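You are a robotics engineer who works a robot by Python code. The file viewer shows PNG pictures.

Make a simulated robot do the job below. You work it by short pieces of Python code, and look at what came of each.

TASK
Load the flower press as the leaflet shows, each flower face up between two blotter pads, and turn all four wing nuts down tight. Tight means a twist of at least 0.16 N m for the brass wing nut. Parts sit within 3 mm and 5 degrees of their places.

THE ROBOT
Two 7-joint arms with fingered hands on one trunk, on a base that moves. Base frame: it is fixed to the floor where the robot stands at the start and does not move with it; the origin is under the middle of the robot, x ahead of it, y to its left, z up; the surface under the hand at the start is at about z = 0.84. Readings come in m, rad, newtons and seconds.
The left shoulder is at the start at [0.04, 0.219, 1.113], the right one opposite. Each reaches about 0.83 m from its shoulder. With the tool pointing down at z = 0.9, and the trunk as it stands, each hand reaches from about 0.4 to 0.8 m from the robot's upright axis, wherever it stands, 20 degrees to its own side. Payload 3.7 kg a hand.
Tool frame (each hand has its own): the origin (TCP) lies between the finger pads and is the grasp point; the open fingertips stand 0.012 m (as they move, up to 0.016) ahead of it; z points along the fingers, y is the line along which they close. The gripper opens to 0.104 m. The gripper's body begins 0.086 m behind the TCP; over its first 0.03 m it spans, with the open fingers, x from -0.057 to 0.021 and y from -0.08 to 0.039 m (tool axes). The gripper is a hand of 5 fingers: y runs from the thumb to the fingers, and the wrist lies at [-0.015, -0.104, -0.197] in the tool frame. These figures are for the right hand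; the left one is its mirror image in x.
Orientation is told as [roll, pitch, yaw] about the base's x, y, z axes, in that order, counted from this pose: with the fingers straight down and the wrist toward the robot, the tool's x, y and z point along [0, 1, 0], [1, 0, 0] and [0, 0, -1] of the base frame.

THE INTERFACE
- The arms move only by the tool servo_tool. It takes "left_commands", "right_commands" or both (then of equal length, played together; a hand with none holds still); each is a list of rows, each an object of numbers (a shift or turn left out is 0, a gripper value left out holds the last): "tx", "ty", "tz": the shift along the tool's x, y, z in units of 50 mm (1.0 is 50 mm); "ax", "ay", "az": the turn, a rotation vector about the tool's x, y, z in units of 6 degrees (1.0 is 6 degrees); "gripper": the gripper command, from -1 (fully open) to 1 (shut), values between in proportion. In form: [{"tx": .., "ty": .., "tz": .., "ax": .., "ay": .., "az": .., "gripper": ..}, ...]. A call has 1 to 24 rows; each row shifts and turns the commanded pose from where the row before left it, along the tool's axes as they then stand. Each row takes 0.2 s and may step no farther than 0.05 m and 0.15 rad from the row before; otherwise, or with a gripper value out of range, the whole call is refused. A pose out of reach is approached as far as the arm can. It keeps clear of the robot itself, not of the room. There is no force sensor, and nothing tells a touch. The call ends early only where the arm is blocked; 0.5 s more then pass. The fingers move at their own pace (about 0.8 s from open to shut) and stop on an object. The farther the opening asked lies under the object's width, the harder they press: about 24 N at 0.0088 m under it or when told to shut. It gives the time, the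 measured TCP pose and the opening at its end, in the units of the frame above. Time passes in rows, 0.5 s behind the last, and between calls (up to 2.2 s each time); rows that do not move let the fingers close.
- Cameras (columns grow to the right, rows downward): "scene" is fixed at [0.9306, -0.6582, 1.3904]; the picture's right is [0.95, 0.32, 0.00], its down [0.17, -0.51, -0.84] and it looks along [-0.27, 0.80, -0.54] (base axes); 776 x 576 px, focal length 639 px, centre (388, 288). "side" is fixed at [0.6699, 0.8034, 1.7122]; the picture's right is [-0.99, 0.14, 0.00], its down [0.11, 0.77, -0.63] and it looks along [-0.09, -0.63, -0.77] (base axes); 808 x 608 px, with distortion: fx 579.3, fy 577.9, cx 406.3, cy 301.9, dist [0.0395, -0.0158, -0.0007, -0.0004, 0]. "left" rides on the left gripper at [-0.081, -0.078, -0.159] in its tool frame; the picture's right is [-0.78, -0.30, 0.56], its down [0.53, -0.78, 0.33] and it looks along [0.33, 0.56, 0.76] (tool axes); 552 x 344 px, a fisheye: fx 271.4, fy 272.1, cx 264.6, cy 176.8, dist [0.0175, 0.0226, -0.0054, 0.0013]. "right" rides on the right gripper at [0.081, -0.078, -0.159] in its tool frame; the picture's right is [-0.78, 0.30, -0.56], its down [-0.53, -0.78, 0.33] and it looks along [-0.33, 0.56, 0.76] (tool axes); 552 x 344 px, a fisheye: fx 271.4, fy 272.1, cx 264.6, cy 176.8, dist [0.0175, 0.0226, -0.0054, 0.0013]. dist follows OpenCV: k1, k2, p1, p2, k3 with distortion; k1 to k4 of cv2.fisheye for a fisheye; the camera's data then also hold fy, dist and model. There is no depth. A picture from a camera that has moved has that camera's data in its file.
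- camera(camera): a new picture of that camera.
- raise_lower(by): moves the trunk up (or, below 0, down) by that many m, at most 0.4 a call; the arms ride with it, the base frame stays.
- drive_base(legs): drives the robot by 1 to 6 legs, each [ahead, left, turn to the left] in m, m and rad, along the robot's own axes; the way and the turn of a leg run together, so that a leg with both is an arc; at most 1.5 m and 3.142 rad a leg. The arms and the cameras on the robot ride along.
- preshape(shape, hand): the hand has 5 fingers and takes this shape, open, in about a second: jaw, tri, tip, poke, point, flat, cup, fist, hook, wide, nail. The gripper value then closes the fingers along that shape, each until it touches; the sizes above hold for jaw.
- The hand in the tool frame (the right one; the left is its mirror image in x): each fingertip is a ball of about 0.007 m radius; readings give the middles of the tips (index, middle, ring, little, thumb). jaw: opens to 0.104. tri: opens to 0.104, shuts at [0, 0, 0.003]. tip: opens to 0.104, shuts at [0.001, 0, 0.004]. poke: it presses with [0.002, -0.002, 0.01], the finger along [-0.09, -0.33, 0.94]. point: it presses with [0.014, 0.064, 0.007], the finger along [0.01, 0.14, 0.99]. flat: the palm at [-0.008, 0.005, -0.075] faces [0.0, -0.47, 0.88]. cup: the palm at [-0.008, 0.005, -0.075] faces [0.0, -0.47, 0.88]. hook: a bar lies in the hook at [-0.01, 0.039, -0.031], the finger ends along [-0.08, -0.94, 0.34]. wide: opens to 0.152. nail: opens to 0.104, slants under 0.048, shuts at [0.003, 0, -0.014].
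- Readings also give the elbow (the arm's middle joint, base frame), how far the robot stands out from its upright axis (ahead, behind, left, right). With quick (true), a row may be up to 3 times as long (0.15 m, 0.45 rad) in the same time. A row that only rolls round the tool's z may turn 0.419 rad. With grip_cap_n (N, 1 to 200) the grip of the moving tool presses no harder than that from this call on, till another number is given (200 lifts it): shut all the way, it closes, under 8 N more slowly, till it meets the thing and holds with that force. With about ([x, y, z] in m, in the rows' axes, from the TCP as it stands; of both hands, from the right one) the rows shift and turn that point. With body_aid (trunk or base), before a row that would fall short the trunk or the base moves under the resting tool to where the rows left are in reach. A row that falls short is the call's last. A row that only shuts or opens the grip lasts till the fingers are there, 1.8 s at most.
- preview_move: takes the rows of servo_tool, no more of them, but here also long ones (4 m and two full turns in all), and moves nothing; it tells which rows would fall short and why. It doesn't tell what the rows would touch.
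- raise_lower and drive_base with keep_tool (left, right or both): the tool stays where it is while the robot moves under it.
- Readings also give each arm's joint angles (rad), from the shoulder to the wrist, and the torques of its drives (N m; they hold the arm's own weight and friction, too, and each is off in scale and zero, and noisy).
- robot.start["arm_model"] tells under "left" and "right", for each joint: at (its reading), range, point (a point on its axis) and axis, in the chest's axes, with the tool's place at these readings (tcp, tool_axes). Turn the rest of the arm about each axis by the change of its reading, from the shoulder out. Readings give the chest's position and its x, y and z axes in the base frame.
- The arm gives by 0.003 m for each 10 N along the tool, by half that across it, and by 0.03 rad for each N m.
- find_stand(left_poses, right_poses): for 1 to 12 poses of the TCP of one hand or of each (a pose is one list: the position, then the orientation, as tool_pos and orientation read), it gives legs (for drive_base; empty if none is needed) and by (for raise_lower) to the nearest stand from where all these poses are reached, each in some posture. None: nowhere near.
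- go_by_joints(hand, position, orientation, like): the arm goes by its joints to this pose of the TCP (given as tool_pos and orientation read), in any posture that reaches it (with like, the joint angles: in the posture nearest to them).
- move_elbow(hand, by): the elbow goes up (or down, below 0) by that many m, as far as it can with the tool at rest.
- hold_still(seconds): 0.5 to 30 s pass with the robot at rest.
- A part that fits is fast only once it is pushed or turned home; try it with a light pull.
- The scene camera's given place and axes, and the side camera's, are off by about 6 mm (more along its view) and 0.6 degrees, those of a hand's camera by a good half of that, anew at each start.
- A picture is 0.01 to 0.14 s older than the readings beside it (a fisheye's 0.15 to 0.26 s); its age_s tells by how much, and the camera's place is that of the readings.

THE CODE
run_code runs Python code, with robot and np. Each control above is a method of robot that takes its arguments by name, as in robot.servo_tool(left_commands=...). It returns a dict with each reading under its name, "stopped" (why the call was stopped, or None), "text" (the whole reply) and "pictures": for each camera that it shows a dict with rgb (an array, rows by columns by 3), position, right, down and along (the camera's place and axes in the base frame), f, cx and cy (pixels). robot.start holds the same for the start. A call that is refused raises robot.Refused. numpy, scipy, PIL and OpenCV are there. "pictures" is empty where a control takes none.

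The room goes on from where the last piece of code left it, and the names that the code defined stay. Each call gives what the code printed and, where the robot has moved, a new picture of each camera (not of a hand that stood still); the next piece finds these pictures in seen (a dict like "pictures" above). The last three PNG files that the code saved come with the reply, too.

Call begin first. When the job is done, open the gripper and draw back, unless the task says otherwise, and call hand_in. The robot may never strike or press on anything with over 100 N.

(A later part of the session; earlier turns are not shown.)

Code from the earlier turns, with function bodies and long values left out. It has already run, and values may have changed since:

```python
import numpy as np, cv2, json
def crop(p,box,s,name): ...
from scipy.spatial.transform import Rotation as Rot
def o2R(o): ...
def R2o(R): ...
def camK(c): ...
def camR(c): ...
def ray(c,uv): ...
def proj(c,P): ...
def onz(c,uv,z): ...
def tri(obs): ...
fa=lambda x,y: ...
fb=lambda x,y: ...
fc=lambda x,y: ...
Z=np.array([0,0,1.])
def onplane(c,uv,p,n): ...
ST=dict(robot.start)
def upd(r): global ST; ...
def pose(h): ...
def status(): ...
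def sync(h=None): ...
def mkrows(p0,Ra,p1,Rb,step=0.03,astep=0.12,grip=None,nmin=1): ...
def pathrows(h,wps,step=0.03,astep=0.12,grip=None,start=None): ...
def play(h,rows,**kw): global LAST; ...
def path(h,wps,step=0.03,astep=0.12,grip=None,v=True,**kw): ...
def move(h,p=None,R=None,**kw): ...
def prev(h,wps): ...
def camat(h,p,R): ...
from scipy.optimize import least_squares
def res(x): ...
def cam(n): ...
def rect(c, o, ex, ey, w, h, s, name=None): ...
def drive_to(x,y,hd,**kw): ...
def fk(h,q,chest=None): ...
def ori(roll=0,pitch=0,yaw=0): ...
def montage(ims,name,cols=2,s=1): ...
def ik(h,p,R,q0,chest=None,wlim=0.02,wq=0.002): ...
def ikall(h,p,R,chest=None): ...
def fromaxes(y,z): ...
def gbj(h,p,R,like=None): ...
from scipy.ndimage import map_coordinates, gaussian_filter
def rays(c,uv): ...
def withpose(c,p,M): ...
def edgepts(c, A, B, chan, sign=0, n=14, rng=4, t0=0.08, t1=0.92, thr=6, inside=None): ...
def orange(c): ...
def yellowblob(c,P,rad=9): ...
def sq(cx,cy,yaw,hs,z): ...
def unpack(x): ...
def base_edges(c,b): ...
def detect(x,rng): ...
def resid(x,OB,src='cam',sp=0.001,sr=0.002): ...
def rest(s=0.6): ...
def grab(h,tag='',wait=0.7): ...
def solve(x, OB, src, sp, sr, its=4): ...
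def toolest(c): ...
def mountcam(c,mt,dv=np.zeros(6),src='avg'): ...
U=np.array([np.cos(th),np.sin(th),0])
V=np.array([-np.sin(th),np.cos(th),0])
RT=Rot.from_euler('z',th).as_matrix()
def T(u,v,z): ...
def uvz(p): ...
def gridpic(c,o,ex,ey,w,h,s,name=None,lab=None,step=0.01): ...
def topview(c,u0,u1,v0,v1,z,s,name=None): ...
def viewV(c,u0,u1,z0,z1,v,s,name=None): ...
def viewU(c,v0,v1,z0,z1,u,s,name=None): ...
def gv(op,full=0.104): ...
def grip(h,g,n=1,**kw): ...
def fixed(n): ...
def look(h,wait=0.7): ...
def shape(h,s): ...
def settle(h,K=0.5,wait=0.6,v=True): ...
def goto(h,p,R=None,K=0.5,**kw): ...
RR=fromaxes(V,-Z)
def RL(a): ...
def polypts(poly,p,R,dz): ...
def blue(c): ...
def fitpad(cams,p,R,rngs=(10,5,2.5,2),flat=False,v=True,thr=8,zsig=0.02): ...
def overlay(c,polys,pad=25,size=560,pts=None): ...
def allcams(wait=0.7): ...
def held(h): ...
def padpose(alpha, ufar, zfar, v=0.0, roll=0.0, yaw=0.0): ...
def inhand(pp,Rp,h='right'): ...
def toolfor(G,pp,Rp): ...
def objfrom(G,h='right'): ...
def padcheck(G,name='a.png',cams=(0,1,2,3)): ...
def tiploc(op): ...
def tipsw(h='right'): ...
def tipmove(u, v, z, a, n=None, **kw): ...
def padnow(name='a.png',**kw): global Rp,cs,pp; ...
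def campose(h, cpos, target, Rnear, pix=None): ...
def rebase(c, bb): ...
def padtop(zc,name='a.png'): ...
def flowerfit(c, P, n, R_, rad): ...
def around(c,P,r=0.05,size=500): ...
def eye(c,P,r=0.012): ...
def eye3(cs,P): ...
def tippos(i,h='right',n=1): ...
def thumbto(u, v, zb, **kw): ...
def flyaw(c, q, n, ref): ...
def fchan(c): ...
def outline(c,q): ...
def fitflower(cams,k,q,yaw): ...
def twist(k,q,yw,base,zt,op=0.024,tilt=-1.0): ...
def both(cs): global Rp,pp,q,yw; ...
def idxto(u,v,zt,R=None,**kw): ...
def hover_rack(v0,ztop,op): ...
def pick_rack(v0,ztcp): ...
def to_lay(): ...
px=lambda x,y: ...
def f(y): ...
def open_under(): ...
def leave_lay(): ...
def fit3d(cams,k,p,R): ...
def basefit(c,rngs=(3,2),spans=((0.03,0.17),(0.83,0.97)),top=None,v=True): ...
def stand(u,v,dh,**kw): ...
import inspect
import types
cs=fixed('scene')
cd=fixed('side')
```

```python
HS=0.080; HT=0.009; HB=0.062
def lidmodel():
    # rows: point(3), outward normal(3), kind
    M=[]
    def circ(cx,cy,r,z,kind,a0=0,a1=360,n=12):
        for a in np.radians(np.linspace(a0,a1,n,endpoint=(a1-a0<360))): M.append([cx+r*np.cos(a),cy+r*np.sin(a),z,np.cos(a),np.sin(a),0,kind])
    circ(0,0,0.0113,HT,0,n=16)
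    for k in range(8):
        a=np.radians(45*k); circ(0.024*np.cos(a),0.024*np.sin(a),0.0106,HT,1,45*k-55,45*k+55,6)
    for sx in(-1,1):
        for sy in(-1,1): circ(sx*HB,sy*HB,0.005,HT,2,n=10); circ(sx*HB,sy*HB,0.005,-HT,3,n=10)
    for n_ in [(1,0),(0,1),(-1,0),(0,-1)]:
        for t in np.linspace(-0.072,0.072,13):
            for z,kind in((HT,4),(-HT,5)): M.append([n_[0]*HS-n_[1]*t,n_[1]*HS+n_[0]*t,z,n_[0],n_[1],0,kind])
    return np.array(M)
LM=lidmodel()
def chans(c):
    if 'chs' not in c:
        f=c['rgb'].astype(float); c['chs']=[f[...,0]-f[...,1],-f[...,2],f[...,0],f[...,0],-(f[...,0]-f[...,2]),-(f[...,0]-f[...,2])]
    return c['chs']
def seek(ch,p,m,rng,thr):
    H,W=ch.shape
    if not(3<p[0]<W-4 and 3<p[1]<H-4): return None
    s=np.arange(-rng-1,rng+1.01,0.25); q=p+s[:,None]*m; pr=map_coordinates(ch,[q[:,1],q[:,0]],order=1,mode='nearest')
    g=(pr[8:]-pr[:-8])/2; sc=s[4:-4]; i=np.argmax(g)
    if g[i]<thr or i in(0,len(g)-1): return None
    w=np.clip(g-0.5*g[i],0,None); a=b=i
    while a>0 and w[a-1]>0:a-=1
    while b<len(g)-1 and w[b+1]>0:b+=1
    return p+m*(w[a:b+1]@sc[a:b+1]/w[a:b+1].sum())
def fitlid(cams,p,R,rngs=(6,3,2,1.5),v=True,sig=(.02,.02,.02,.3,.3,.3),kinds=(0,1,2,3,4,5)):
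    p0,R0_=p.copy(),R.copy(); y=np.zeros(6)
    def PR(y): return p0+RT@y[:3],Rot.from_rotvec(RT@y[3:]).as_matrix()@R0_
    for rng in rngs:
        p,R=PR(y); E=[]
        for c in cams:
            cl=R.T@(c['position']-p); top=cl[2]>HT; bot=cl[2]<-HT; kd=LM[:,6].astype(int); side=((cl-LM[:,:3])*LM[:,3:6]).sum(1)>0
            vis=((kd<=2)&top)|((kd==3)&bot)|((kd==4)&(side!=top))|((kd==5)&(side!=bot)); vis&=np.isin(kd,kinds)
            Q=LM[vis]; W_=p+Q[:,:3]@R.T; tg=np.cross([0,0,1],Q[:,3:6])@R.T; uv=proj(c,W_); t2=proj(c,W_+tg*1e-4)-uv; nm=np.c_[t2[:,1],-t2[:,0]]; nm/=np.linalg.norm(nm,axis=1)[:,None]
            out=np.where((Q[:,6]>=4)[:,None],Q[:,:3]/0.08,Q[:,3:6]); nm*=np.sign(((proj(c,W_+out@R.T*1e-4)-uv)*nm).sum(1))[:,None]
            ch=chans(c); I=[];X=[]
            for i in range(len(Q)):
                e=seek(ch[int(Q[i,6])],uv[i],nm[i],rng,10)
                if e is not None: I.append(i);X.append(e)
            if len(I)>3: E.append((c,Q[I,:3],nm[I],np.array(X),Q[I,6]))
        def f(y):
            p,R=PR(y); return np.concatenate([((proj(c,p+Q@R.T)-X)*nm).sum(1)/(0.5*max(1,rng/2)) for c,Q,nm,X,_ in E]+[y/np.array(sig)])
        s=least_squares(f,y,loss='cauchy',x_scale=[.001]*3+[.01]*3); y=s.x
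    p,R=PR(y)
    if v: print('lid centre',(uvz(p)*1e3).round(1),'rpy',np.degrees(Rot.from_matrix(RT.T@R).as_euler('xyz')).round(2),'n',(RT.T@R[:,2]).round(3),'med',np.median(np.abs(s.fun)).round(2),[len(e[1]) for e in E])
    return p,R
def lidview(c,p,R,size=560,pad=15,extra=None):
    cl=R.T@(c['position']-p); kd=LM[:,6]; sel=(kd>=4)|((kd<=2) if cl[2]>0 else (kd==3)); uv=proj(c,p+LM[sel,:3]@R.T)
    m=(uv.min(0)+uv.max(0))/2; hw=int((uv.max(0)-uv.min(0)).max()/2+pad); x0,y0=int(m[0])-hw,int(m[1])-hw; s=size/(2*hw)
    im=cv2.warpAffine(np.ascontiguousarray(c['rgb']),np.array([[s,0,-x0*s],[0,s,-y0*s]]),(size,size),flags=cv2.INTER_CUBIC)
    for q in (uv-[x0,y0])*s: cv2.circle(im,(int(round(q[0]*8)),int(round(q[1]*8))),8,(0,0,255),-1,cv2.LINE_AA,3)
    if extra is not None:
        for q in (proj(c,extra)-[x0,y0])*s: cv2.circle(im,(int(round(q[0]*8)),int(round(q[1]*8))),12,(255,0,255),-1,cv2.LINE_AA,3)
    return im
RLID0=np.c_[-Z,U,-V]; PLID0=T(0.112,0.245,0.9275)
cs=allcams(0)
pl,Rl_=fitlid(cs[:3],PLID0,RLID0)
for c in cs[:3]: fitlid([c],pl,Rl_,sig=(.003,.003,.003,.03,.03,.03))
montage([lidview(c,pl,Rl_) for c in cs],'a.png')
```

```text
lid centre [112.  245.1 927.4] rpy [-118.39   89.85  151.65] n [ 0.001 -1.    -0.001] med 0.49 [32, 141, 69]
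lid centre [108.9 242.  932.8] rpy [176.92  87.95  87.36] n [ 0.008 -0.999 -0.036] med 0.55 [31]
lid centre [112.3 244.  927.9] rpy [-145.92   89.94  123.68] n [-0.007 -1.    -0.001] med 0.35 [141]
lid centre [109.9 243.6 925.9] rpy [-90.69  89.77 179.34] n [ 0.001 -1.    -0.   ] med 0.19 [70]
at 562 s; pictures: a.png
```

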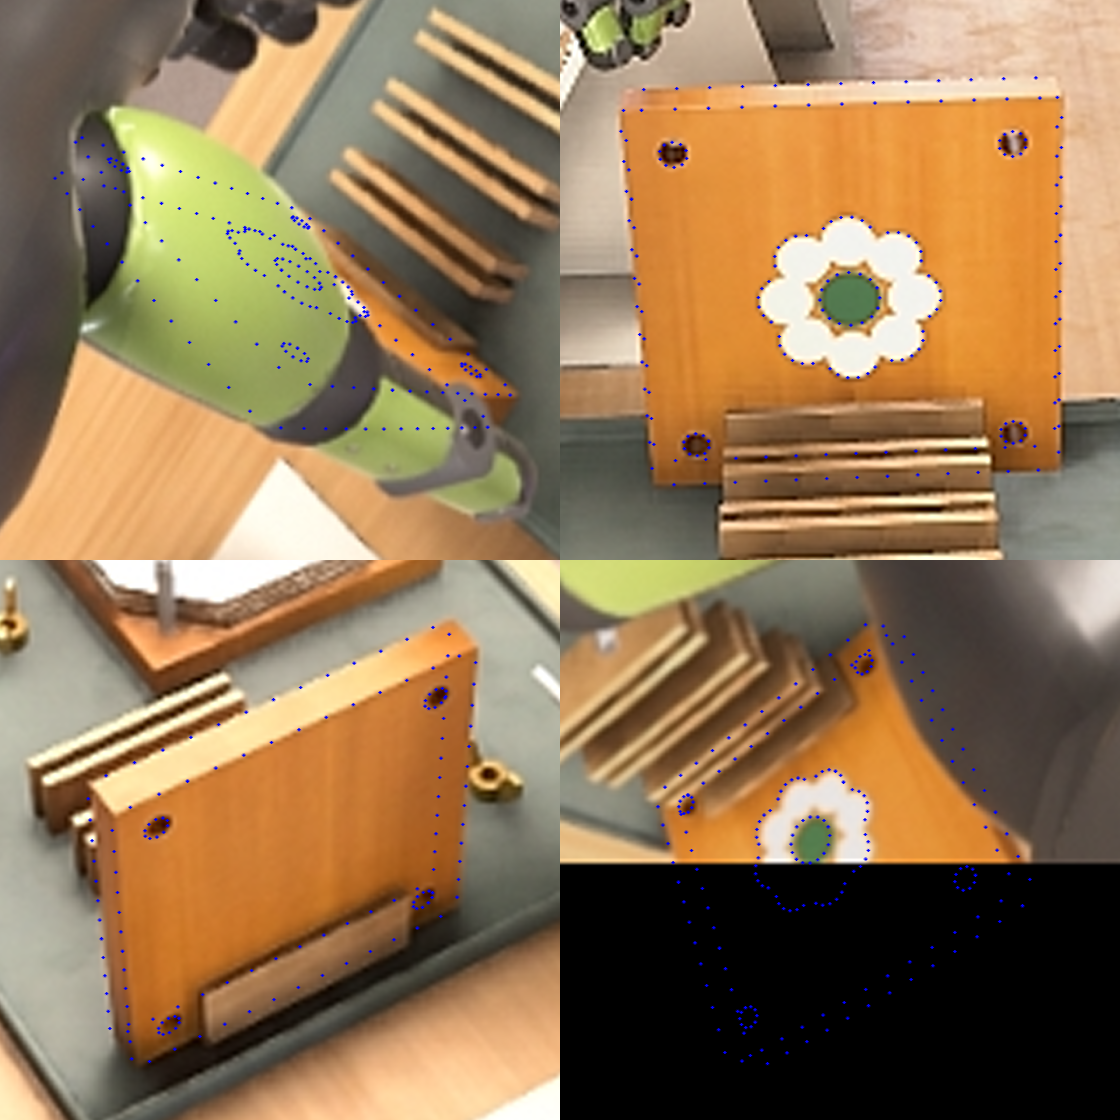

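```python
move('right',T(-0.04,-0.14,1.10),RR,v=False)
hover_rack(0.245,1.0075,0.052)
status()
cs=allcams(0.3)
pl,Rl_=fitlid(cs,PLID0,RLID0)
montage([lidview(c,pl,Rl_) for c in cs],'b.png'); print(tipsw())
```

```text
base [-0.495   0.1329  0.    ] 19.584430199737643 None
right est [ 111.   244.2 1030.1] err uvz [-0.   0.2  0.6] [ 0.03  0.13 -0.1 ]
0.0503 [[0.0056, 0.0325, 0.0044], [-0.011, 0.0326, 0.0042], [-0.0267, 0.0331, -0.0005], [-0.0419, 0.0359, -0.0117], [-0.0008, -0.0339, 0.004]]
left [0.341  0.1502 1.0983] [  0.1 -15.   23.1] op 0.1035 jaw q [ 1.873  0.702 -1.672  2.332  0.897 -1.272  1.447] elb [-0.014   0.31    1.2871]
right [0.5725 0.1552 1.0304] [  0.2   0.  113.4] op 0.0503 jaw q [ 1.288  0.398 -0.897  1.087  1.464 -1.41  -0.679] elb [ 0.5197 -0.1973  1.1382]
base [0.061, -0.1882, 0.752] chest [0.0606, -0.1821, 1.2112] t 579.8 stopped None
Traceback (most recent call last):
  File "code33", line 31, in allcams
    def allcams(wait=0.7): return [look('left',wait),fixed('scene'),fixed('side'),look('right',0)]
                                   ~~~~^^^^^^^^^^^^^
  File "code24", line 9, in look
    c=grab(h,wait=wait); return mountcam(c,MT)
  File "code20", line 5, in grab
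    if wait: rest(wait)
             ~~~~^^^^^^
  File "code20", line 3, in rest
    def rest(s=0.6): return upd(robot.hold_still(seconds=s))
                                ~~~~~~~~~~~~~~~~^^^^^^^^^^^
Refused: 0.3 is not a number from 0.5 to 30
at 580 s; pictures: scene, right, left, side, a.png
```

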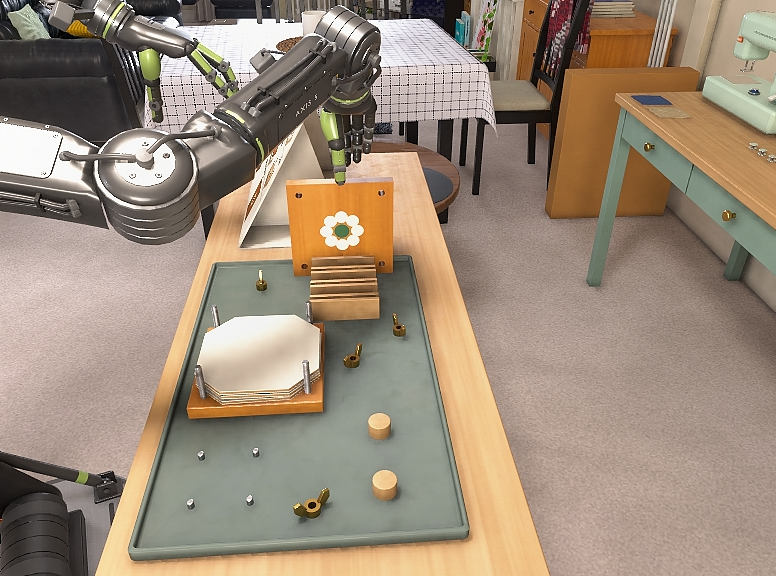

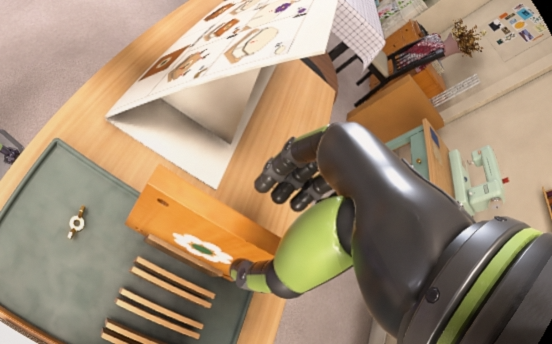

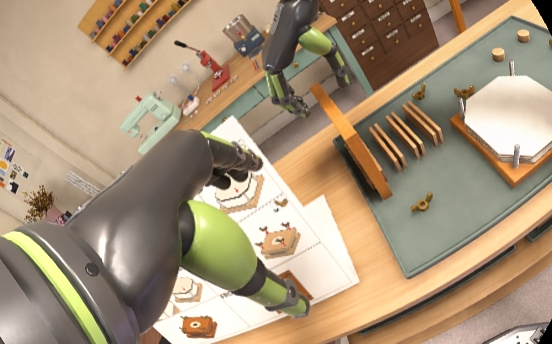

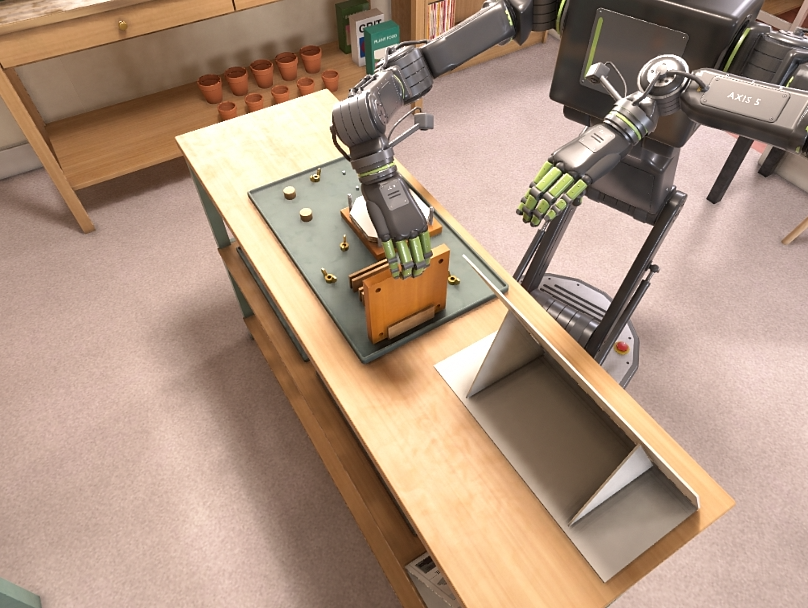

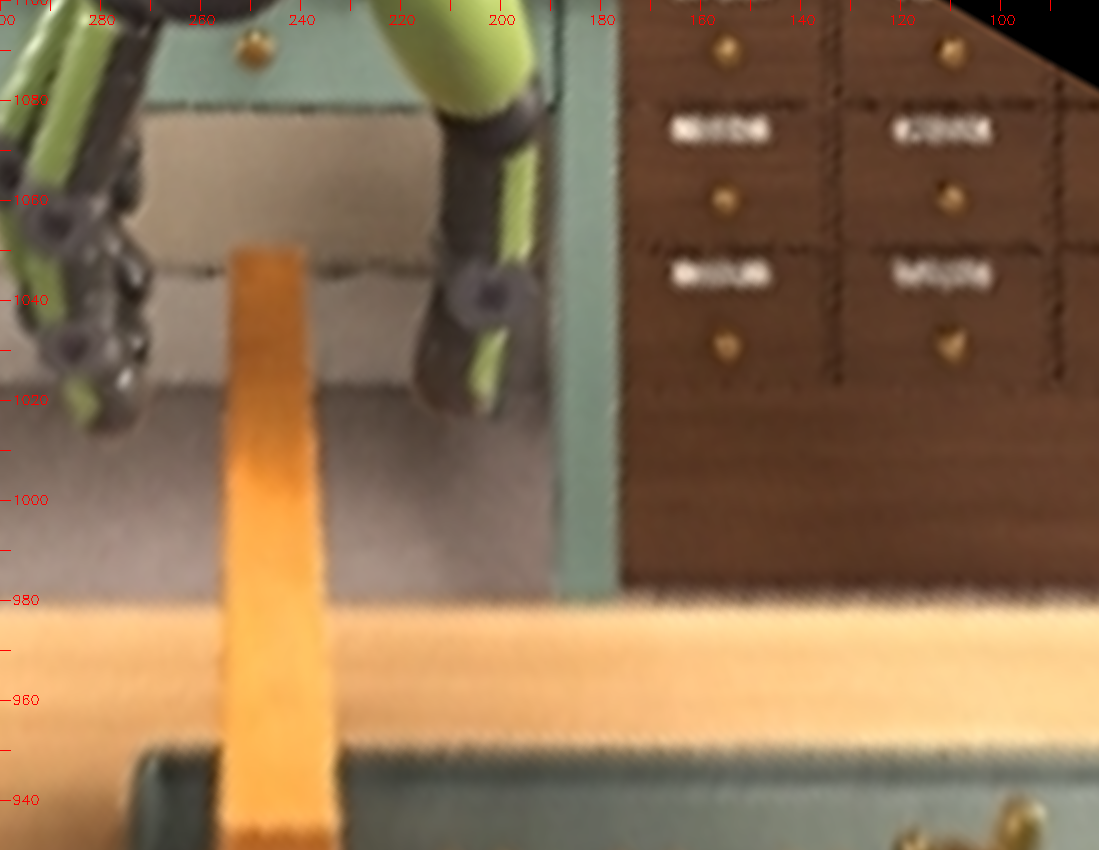

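```python
move('right',T(0.111,0.2445,0.9975),RR,step=0.006); move('right',T(0.111,0.2452,0.9975),RR,v=False)
rest(); print(tipsw())
grip('right',1,grip_cap_n=200); rest()
print(tipsw())
cs=allcams()
pl,Rl_=fitlid(cs[1:],PLID0,RLID0)
viewU(cs[0],0.18,0.32,0.93,1.08,0.111,6000,'a.png')
print(ST['right_joint torques'] if 'right_joint torques' in ST else ST.keys())
```

```text
right at [0.572  0.1559 0.9959] err mm [-0.2  0.1 -1.6] deg [-0.07  0.16 -0.06] op 0.0503
[[ 105.4  277.7  993.1]
 [ 122.   277.8  993.3]
 [ 137.7  278.3  998. ]
 [ 152.9  281.1 1009.2]
 [ 111.8  211.3  993.5]]
opening 0.0125 [ 0.0063  0.0113  0.0037 -0.0107  0.0109  0.004  -0.0282  0.0111  0.0016 -0.0435  0.0112 -0.0113  0.0005 -0.017   0.0034]
[[ 104.7  256.5  993.8]
 [ 121.7  256.1  993.5]
 [ 138.3  255.8  997. ]
 [ 153.9  255.1 1010.2]
 [ 110.2  229.7  994.9]]
lid centre [111.9 244.  927.5] rpy [-171.84   88.99   97.75] n [-0.007 -1.    -0.018] med 0.46 [142, 67, 120]
[20.35, 0.93, 5.23, 4.26, 0.81, 0.67, 0.23]
at 586 s; pictures: scene, right, side, a.png
```

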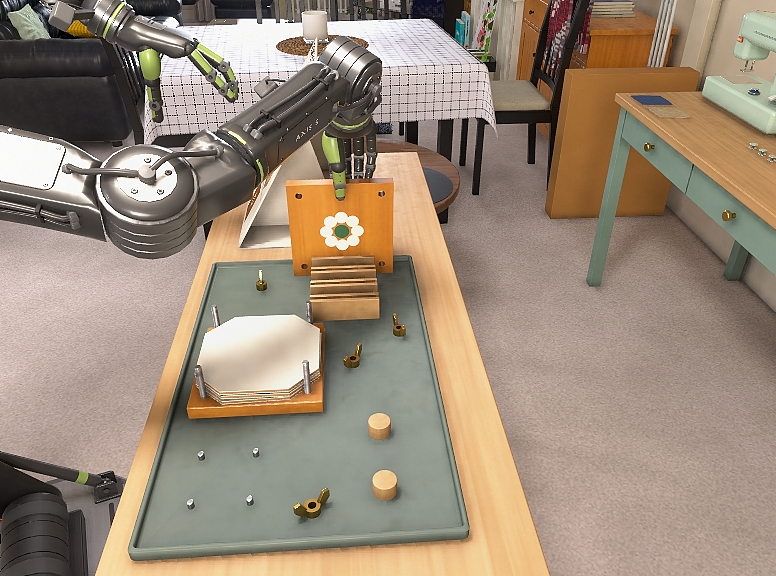

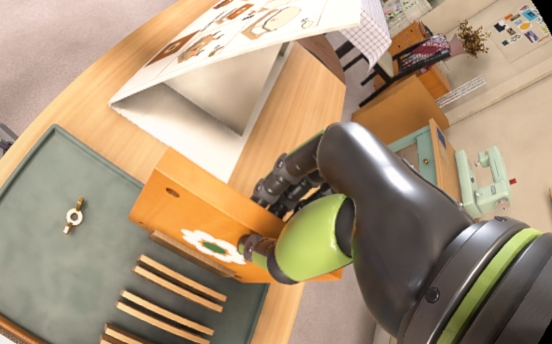

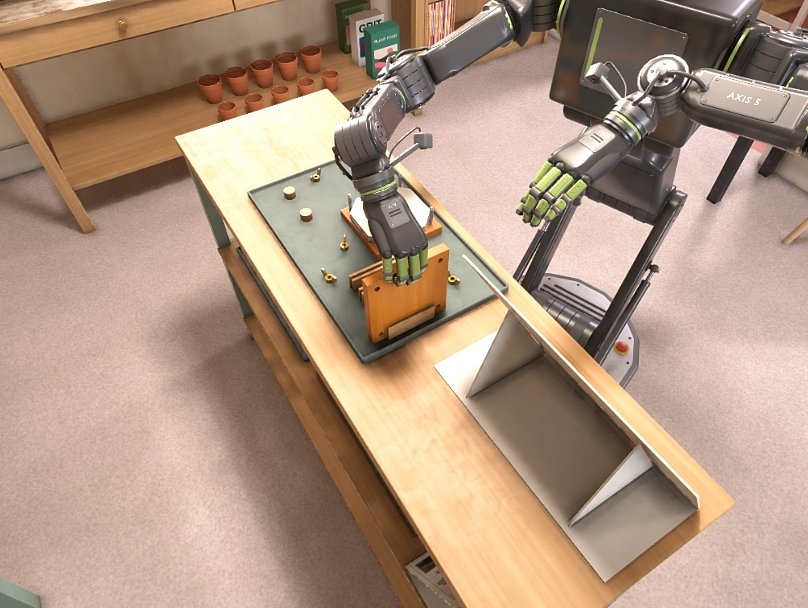

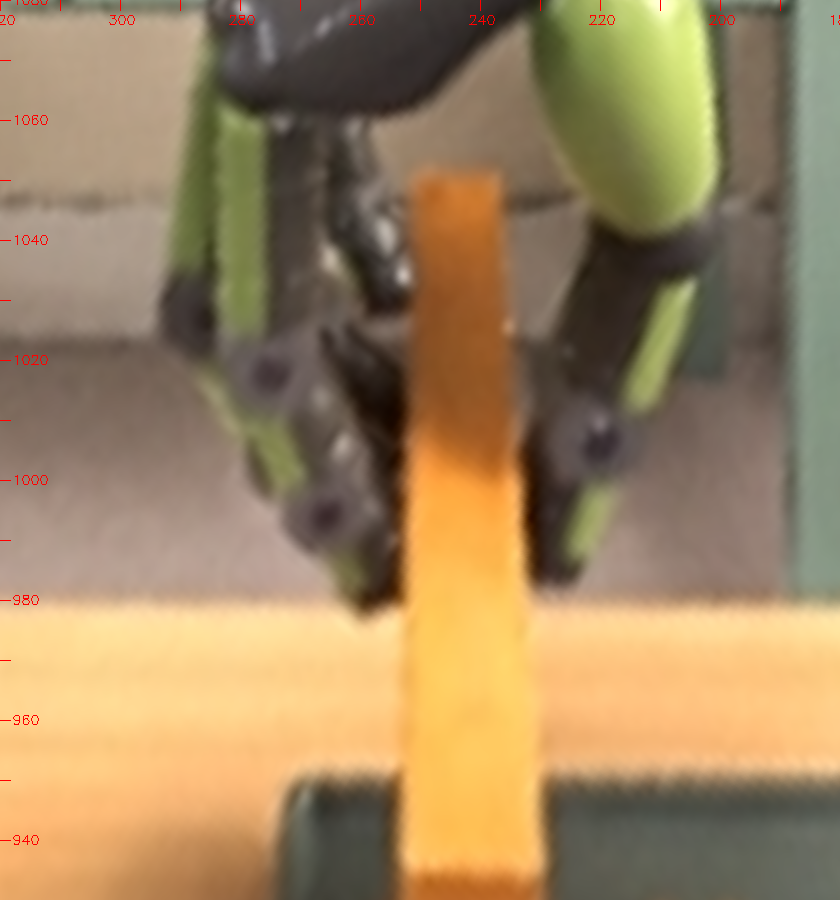

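```python
def tq(h='right',n=5):
    a=[]
    for i in range(n): rest(0.5); a.append(ST[h+'_joint torques'])
    return np.mean(a,0),np.std(a,0)
ztcp=0.9975; v0=0.245
move('right',T(0.111,v0,ztcp+0.042),RR,step=0.006); move('right',T(0.111,v0,ztcp+0.075),RR,step=0.012); print(ST['right_fingertips'])
cs=allcams(); settle('right')
pl,Rl_=fitlid(cs[1:],PLID0+0.075*Z,RLID0,rngs=(10,6,3,2,1.5))
GL=inhand(pl,Rl_); print(GL[0]*1e3, np.degrees(Rot.from_matrix(GL[1]@(RR.T@RLID0).T).as_rotvec()))
montage([lidview(c,pl,Rl_) for c in cs],'b.png')
```

```text
right at [0.572  0.156  1.0404] err mm [-0.  -0.3  0.9] deg [-0.13  0.01 -0.17] op 0.0091
right at [0.5721 0.1565 1.0708] err mm [ 0.1  0.2 -1.7] deg [-0.17  0.11 -0.17] op 0.0091
[[0.0084, 0.0121, 0.0045], [-0.0107, 0.0109, 0.004], [-0.0273, 0.0087, 0.0007], [-0.0416, 0.0079, -0.0118], [0.0025, -0.0149, 0.0032]]
right est [ 111.7  244.8 1071.7] err uvz [ 0.7 -0.2 -0.8] [-0.09  0.13 -0.13]
lid centre [ 114.1  242.8 1003. ] rpy [ 65.87  87.89 -32.51] n [-0.146 -0.989  0.015] med 0.48 [140, 82, 146]
[-2.8593 -2.0832 69.1209] [ 0.9538 -1.9238  8.3216]
at 590 s; pictures: scene, right, side, b.png
```

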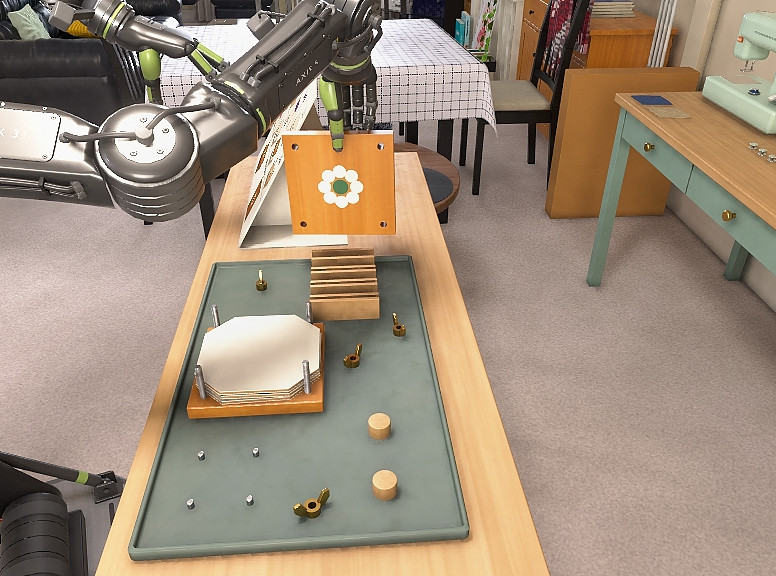

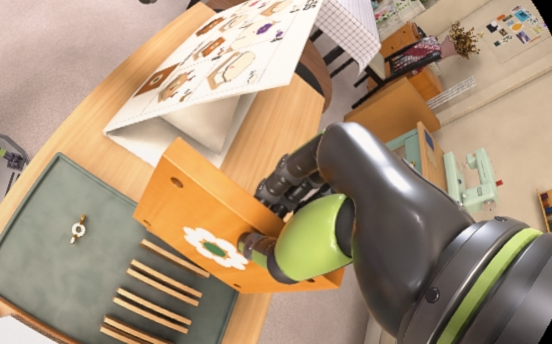

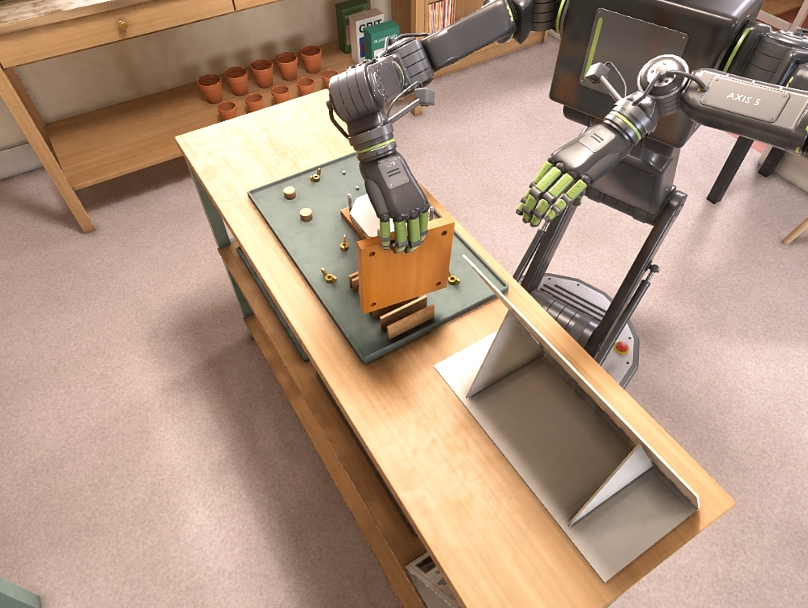

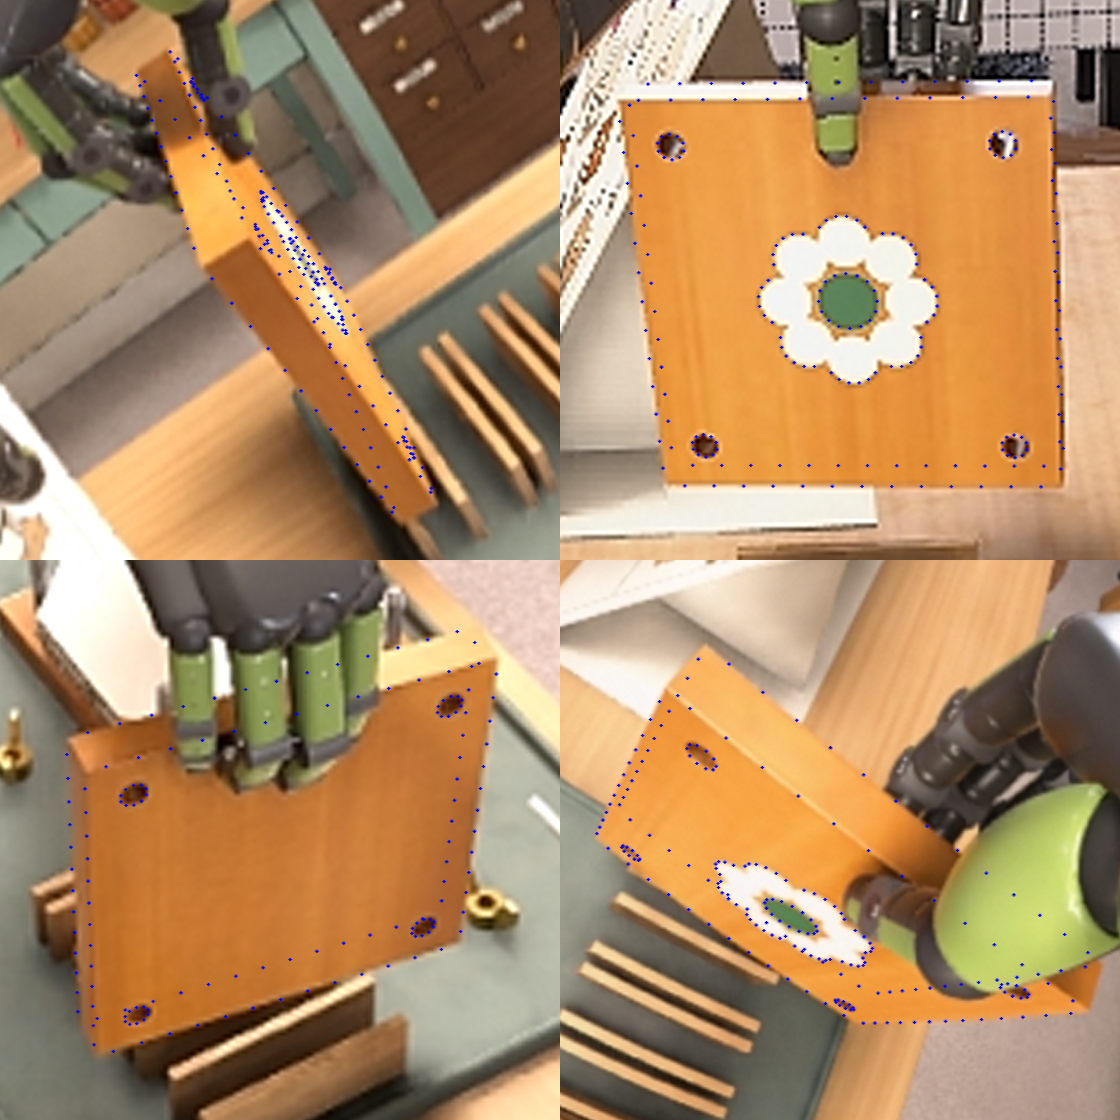

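```python
path('right',[(T(0.11,0.20,1.11),RR),(T(0.06,0.05,1.11),RR),(T(-0.04,-0.14,1.10),RR)],step=0.02)
print(ST['right_fingertips'])
stand(-0.64,0.12,0,keep_tool='right')
print(ST['right_fingertips']); settle('right')
move('left',T(-0.02,0.16,1.11),ori(0,0,-30),v=False); move('left',T(-0.01,0.16,1.08),ori(0,0,-30),v=False)
def lidcheck(G,name='a.png',cams=(0,1,2,3),rngs=(6,3,2,1.5),show=True):
    cs=allcams(); p,R=fitlid([cs[i] for i in cams],*objfrom(G),rngs=rngs); G2=inhand(p,R)
    print('in hand',(G2[0]*1e3).round(1),np.degrees(Rot.from_matrix(G2[1]@(RR.T@RLID0).T).as_rotvec()).round(2),'op',ST['right_opening'],(np.array(ST['right_fingertips'])*1e3).round(1).tolist())
    if show: montage([lidview(c,p,R) for c in cs],name)
    return G2,cs,p,R
GL,cs,pl,Rl_=lidcheck(GL)
status()
```

```text
right at [ 0.5849 -0.2575  1.0988] err mm [-2.2 -0.5 -1.2] deg [0.1  0.05 0.4 ] op 0.0085
[[0.008, 0.0114, 0.004], [-0.0107, 0.0109, 0.004], [-0.0267, 0.0109, -0.0001], [-0.0435, 0.0091, -0.013], [-0.0001, -0.0158, 0.0025]]
base [-0.6379  0.1245  0.    ] 0.5622314013943103 None
[[0.0073, 0.0123, 0.0041], [-0.0107, 0.0109, 0.004], [-0.0267, 0.0109, -0.0001], [-0.043, 0.0088, -0.0128], [0.0015, -0.0163, 0.0022]]
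right est [ -38.4 -136.  1100.3] err uvz [ 0.3 -0.3  0.3] [ 0.04 -0.02  0.  ]
lid centre [ -39.1 -138.9 1032.7] rpy [ -75.03   88.92 -171.34] n [-0.11  -0.994  0.005] med 0.73 [22, 143, 71, 132]
in hand [ 0.8 -3.  67.4] [0.14 1.3  6.66] op 0.0083 [[5.9, 11.9, 4.0], [-10.7, 10.9, 4.0], [-26.9, 9.2, 0.3], [-41.8, 7.2, -13.3], [1.0, -14.6, 3.0]]
left [0.4941 0.0304 1.0798] [ 0.2  0.2 -6.6] op 0.1035 jaw q [ 1.74   0.356 -1.648  1.246  1.473 -1.002  0.422] elb [0.1162 0.1712 1.2654]
right [ 0.5869 -0.2529  1.1   ] [ -0.2   0.1 113.8] op 0.0083 jaw q [ 1.484  0.471 -0.73   0.637  1.518 -1.866 -1.356] elb [ 0.3763 -0.4404  1.2063]
base [-0.0667, -0.2528, 0.42] chest [-0.0637, -0.2509, 1.217] t 606.9 stopped None
at 607 s; pictures: scene, right, left, side, a.png
```

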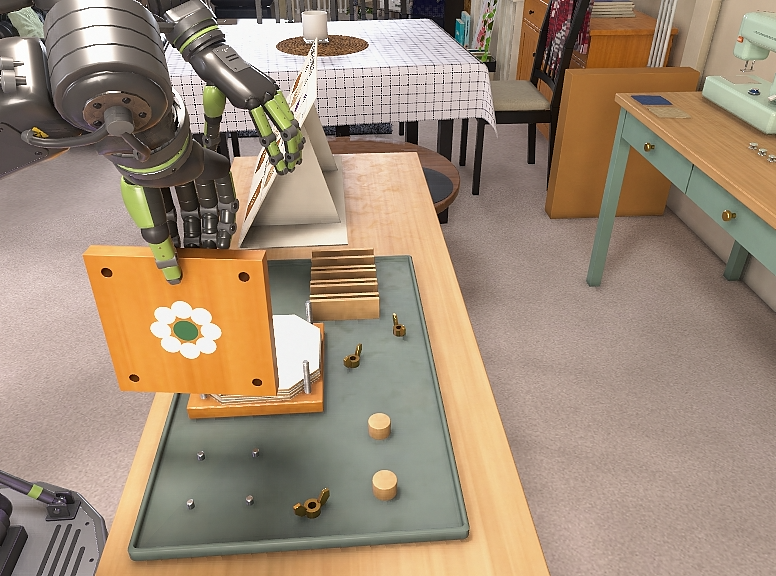

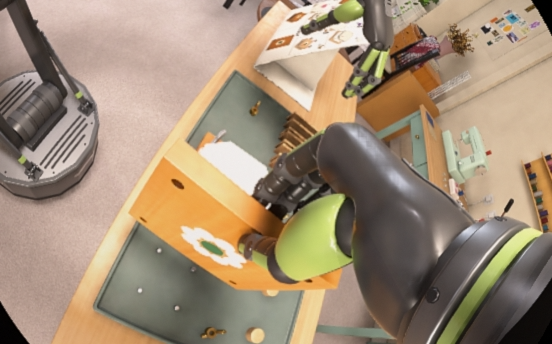

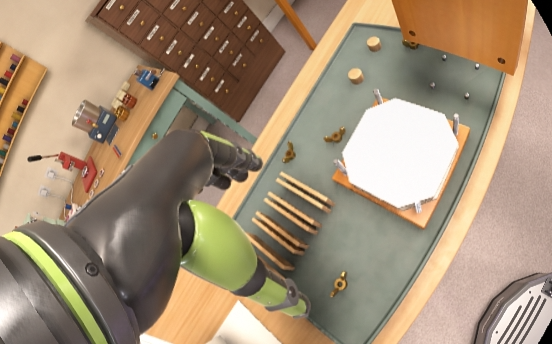

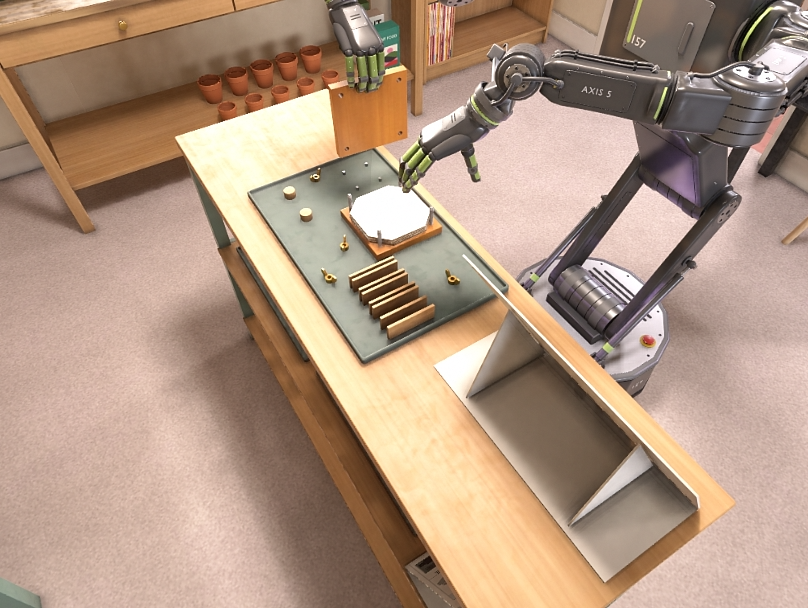

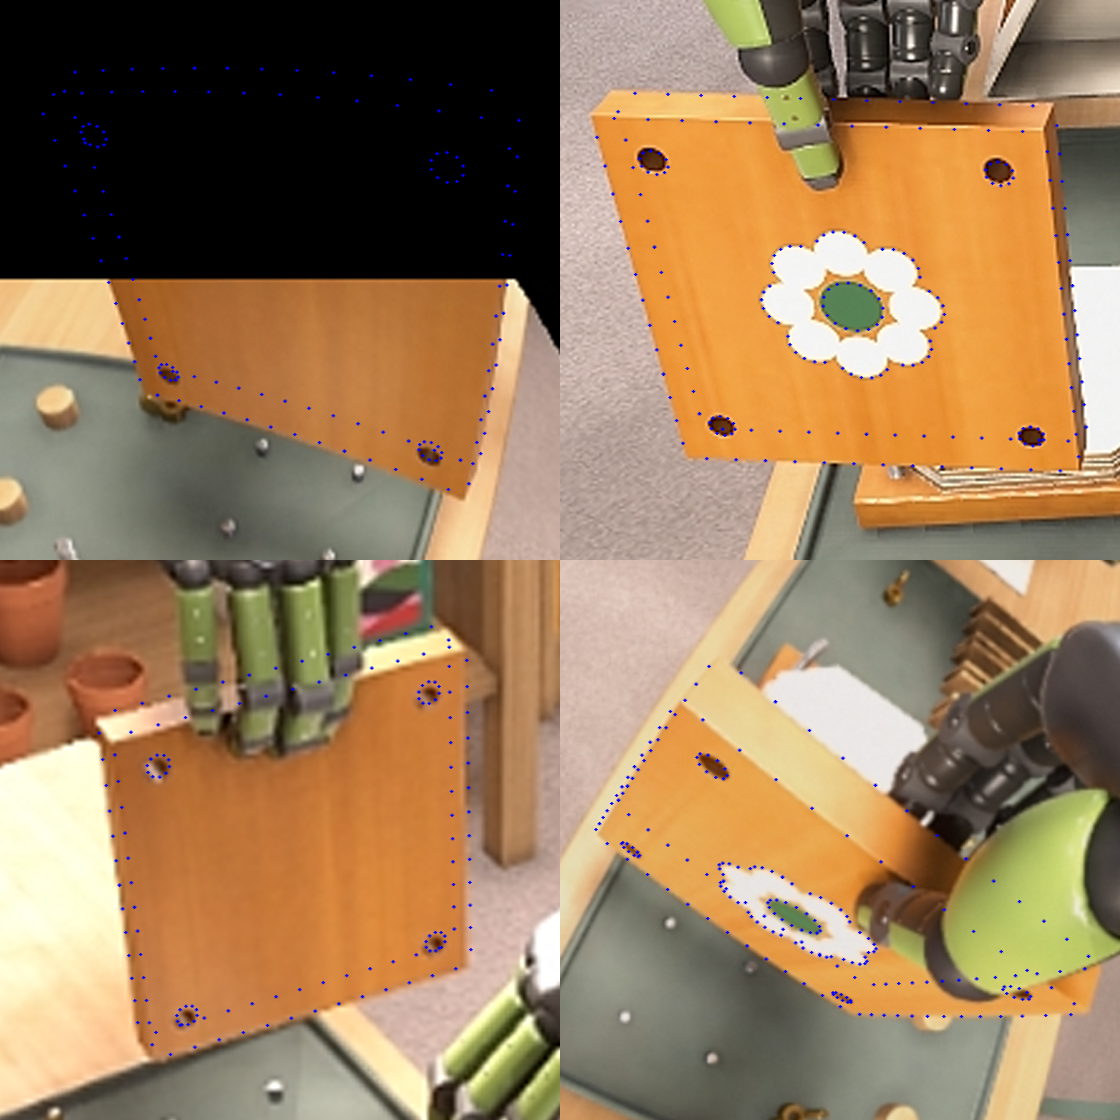

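```python
def RLy(psi,a): return Rot.from_euler('z',np.radians(psi)).as_matrix()@RL(a)
print(np.abs(RLy(-90,90)-RR).max())
W=[(T(-0.05,-0.17,1.07),RLy(-80,80)),(T(-0.055,-0.18,1.055),RLy(-60,62)),(T(-0.06,-0.19,1.03),RLy(-40,45)),(T(-0.06,-0.19,1.005),RLy(-20,30)),(T(-0.06,-0.19,0.98),RLy(-5,15)),(T(-0.065,-0.1,0.98),RLy(0,0)),(T(-0.068,0,0.98),RLy(0,0)),(T(-0.068,0,0.925),RLy(0,0)),(T(-0.068,0,0.925),RLy(0,-8))]
print(prev('right',W))
```

```text
2.220446049250313e-16
every row is in reach
right fingertips at the last pose, as now bent (base frame): [[0.513, -0.145, 0.913], [0.506, -0.129, 0.914], [0.495, -0.116, 0.915], [0.477, -0.108, 0.915], [0.506, -0.142, 0.94]]
{'stopped': None, 'text': 'every row is in reach\nright fingertips at the last pose, as now bent (base frame): [[0.513, -0.145, 0.913], [0.506, -0.129, 0.914], [0.495, -0.116, 0.915], [0.477, -0.108, 0.915], [0.506, -0.142, 0.94]]', 'every row is in reach': '', 'right fingertips at the last pose, as now bent (base frame)': [[0.513, -0.145, 0.913], [0.506, -0.129, 0.914], [0.495, -0.116, 0.915], [0.477, -0.108, 0.915], [0.506, -0.142, 0.94]], 'pictures': {}}
at 607 s; pictures: scene, side
```

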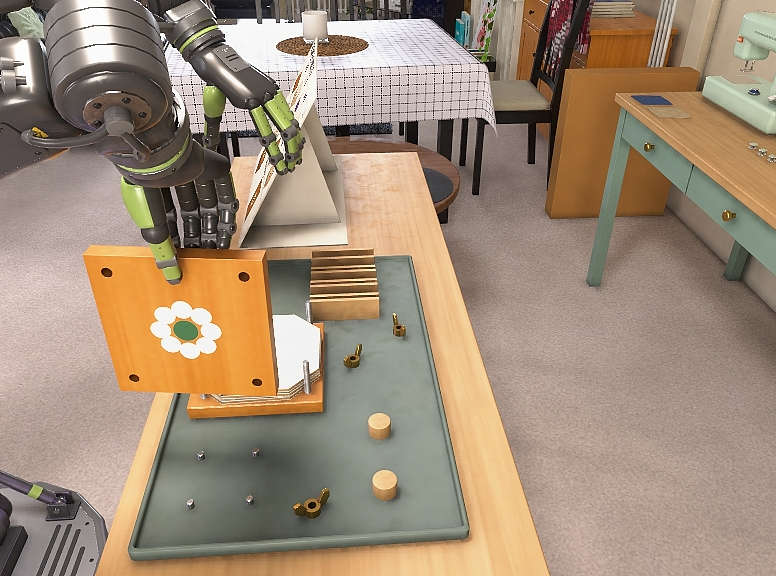

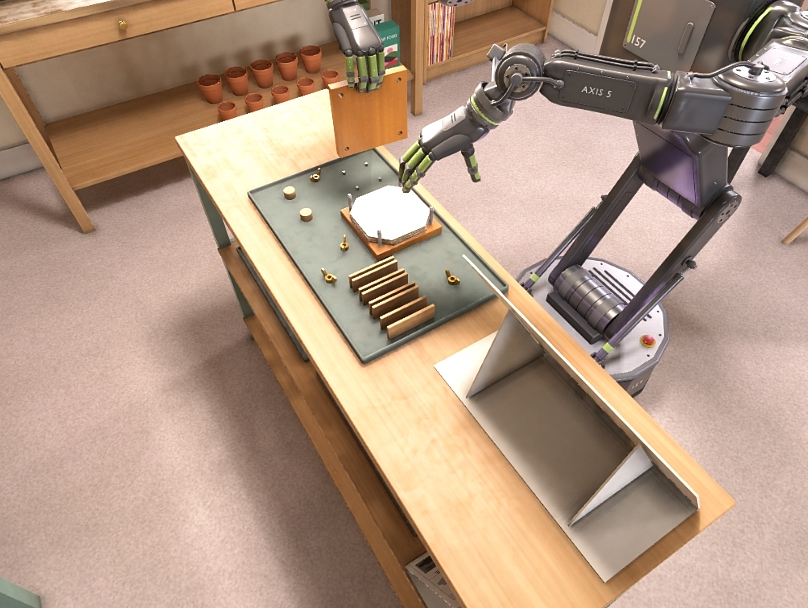

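```python
path('right',[(T(-0.035,-0.16,1.08),RLy(-78,80)),(T(-0.04,-0.17,1.06),RLy(-58,62))],step=0.015,astep=0.06)
GL,cs,pl,Rl_=lidcheck(GL,cams=(1,2,3),rngs=(10,6,3,2,1.5))
```

```text
right at [ 0.5984 -0.2841  1.0594] err mm [-0.6  0.4 -0.6] deg [-0.09  0.04 -0.08] op 0.0084
lid centre [ -26.1 -198.8 1000.6] rpy [  1.85  64.31 -62.79] n [ 0.383 -0.816  0.433] med 0.72 [144, 56, 117]
in hand [ 3.5 -0.2 67.4] [-2.27  2.2   6.12] op 0.0084 [[5.9, 11.9, 4.0], [-9.6, 10.7, 3.9], [-26.9, 9.2, 0.3], [-40.8, 6.6, -12.8], [1.0, -14.6, 3.0]]
at 611 s; pictures: scene, right, side, a.png
```

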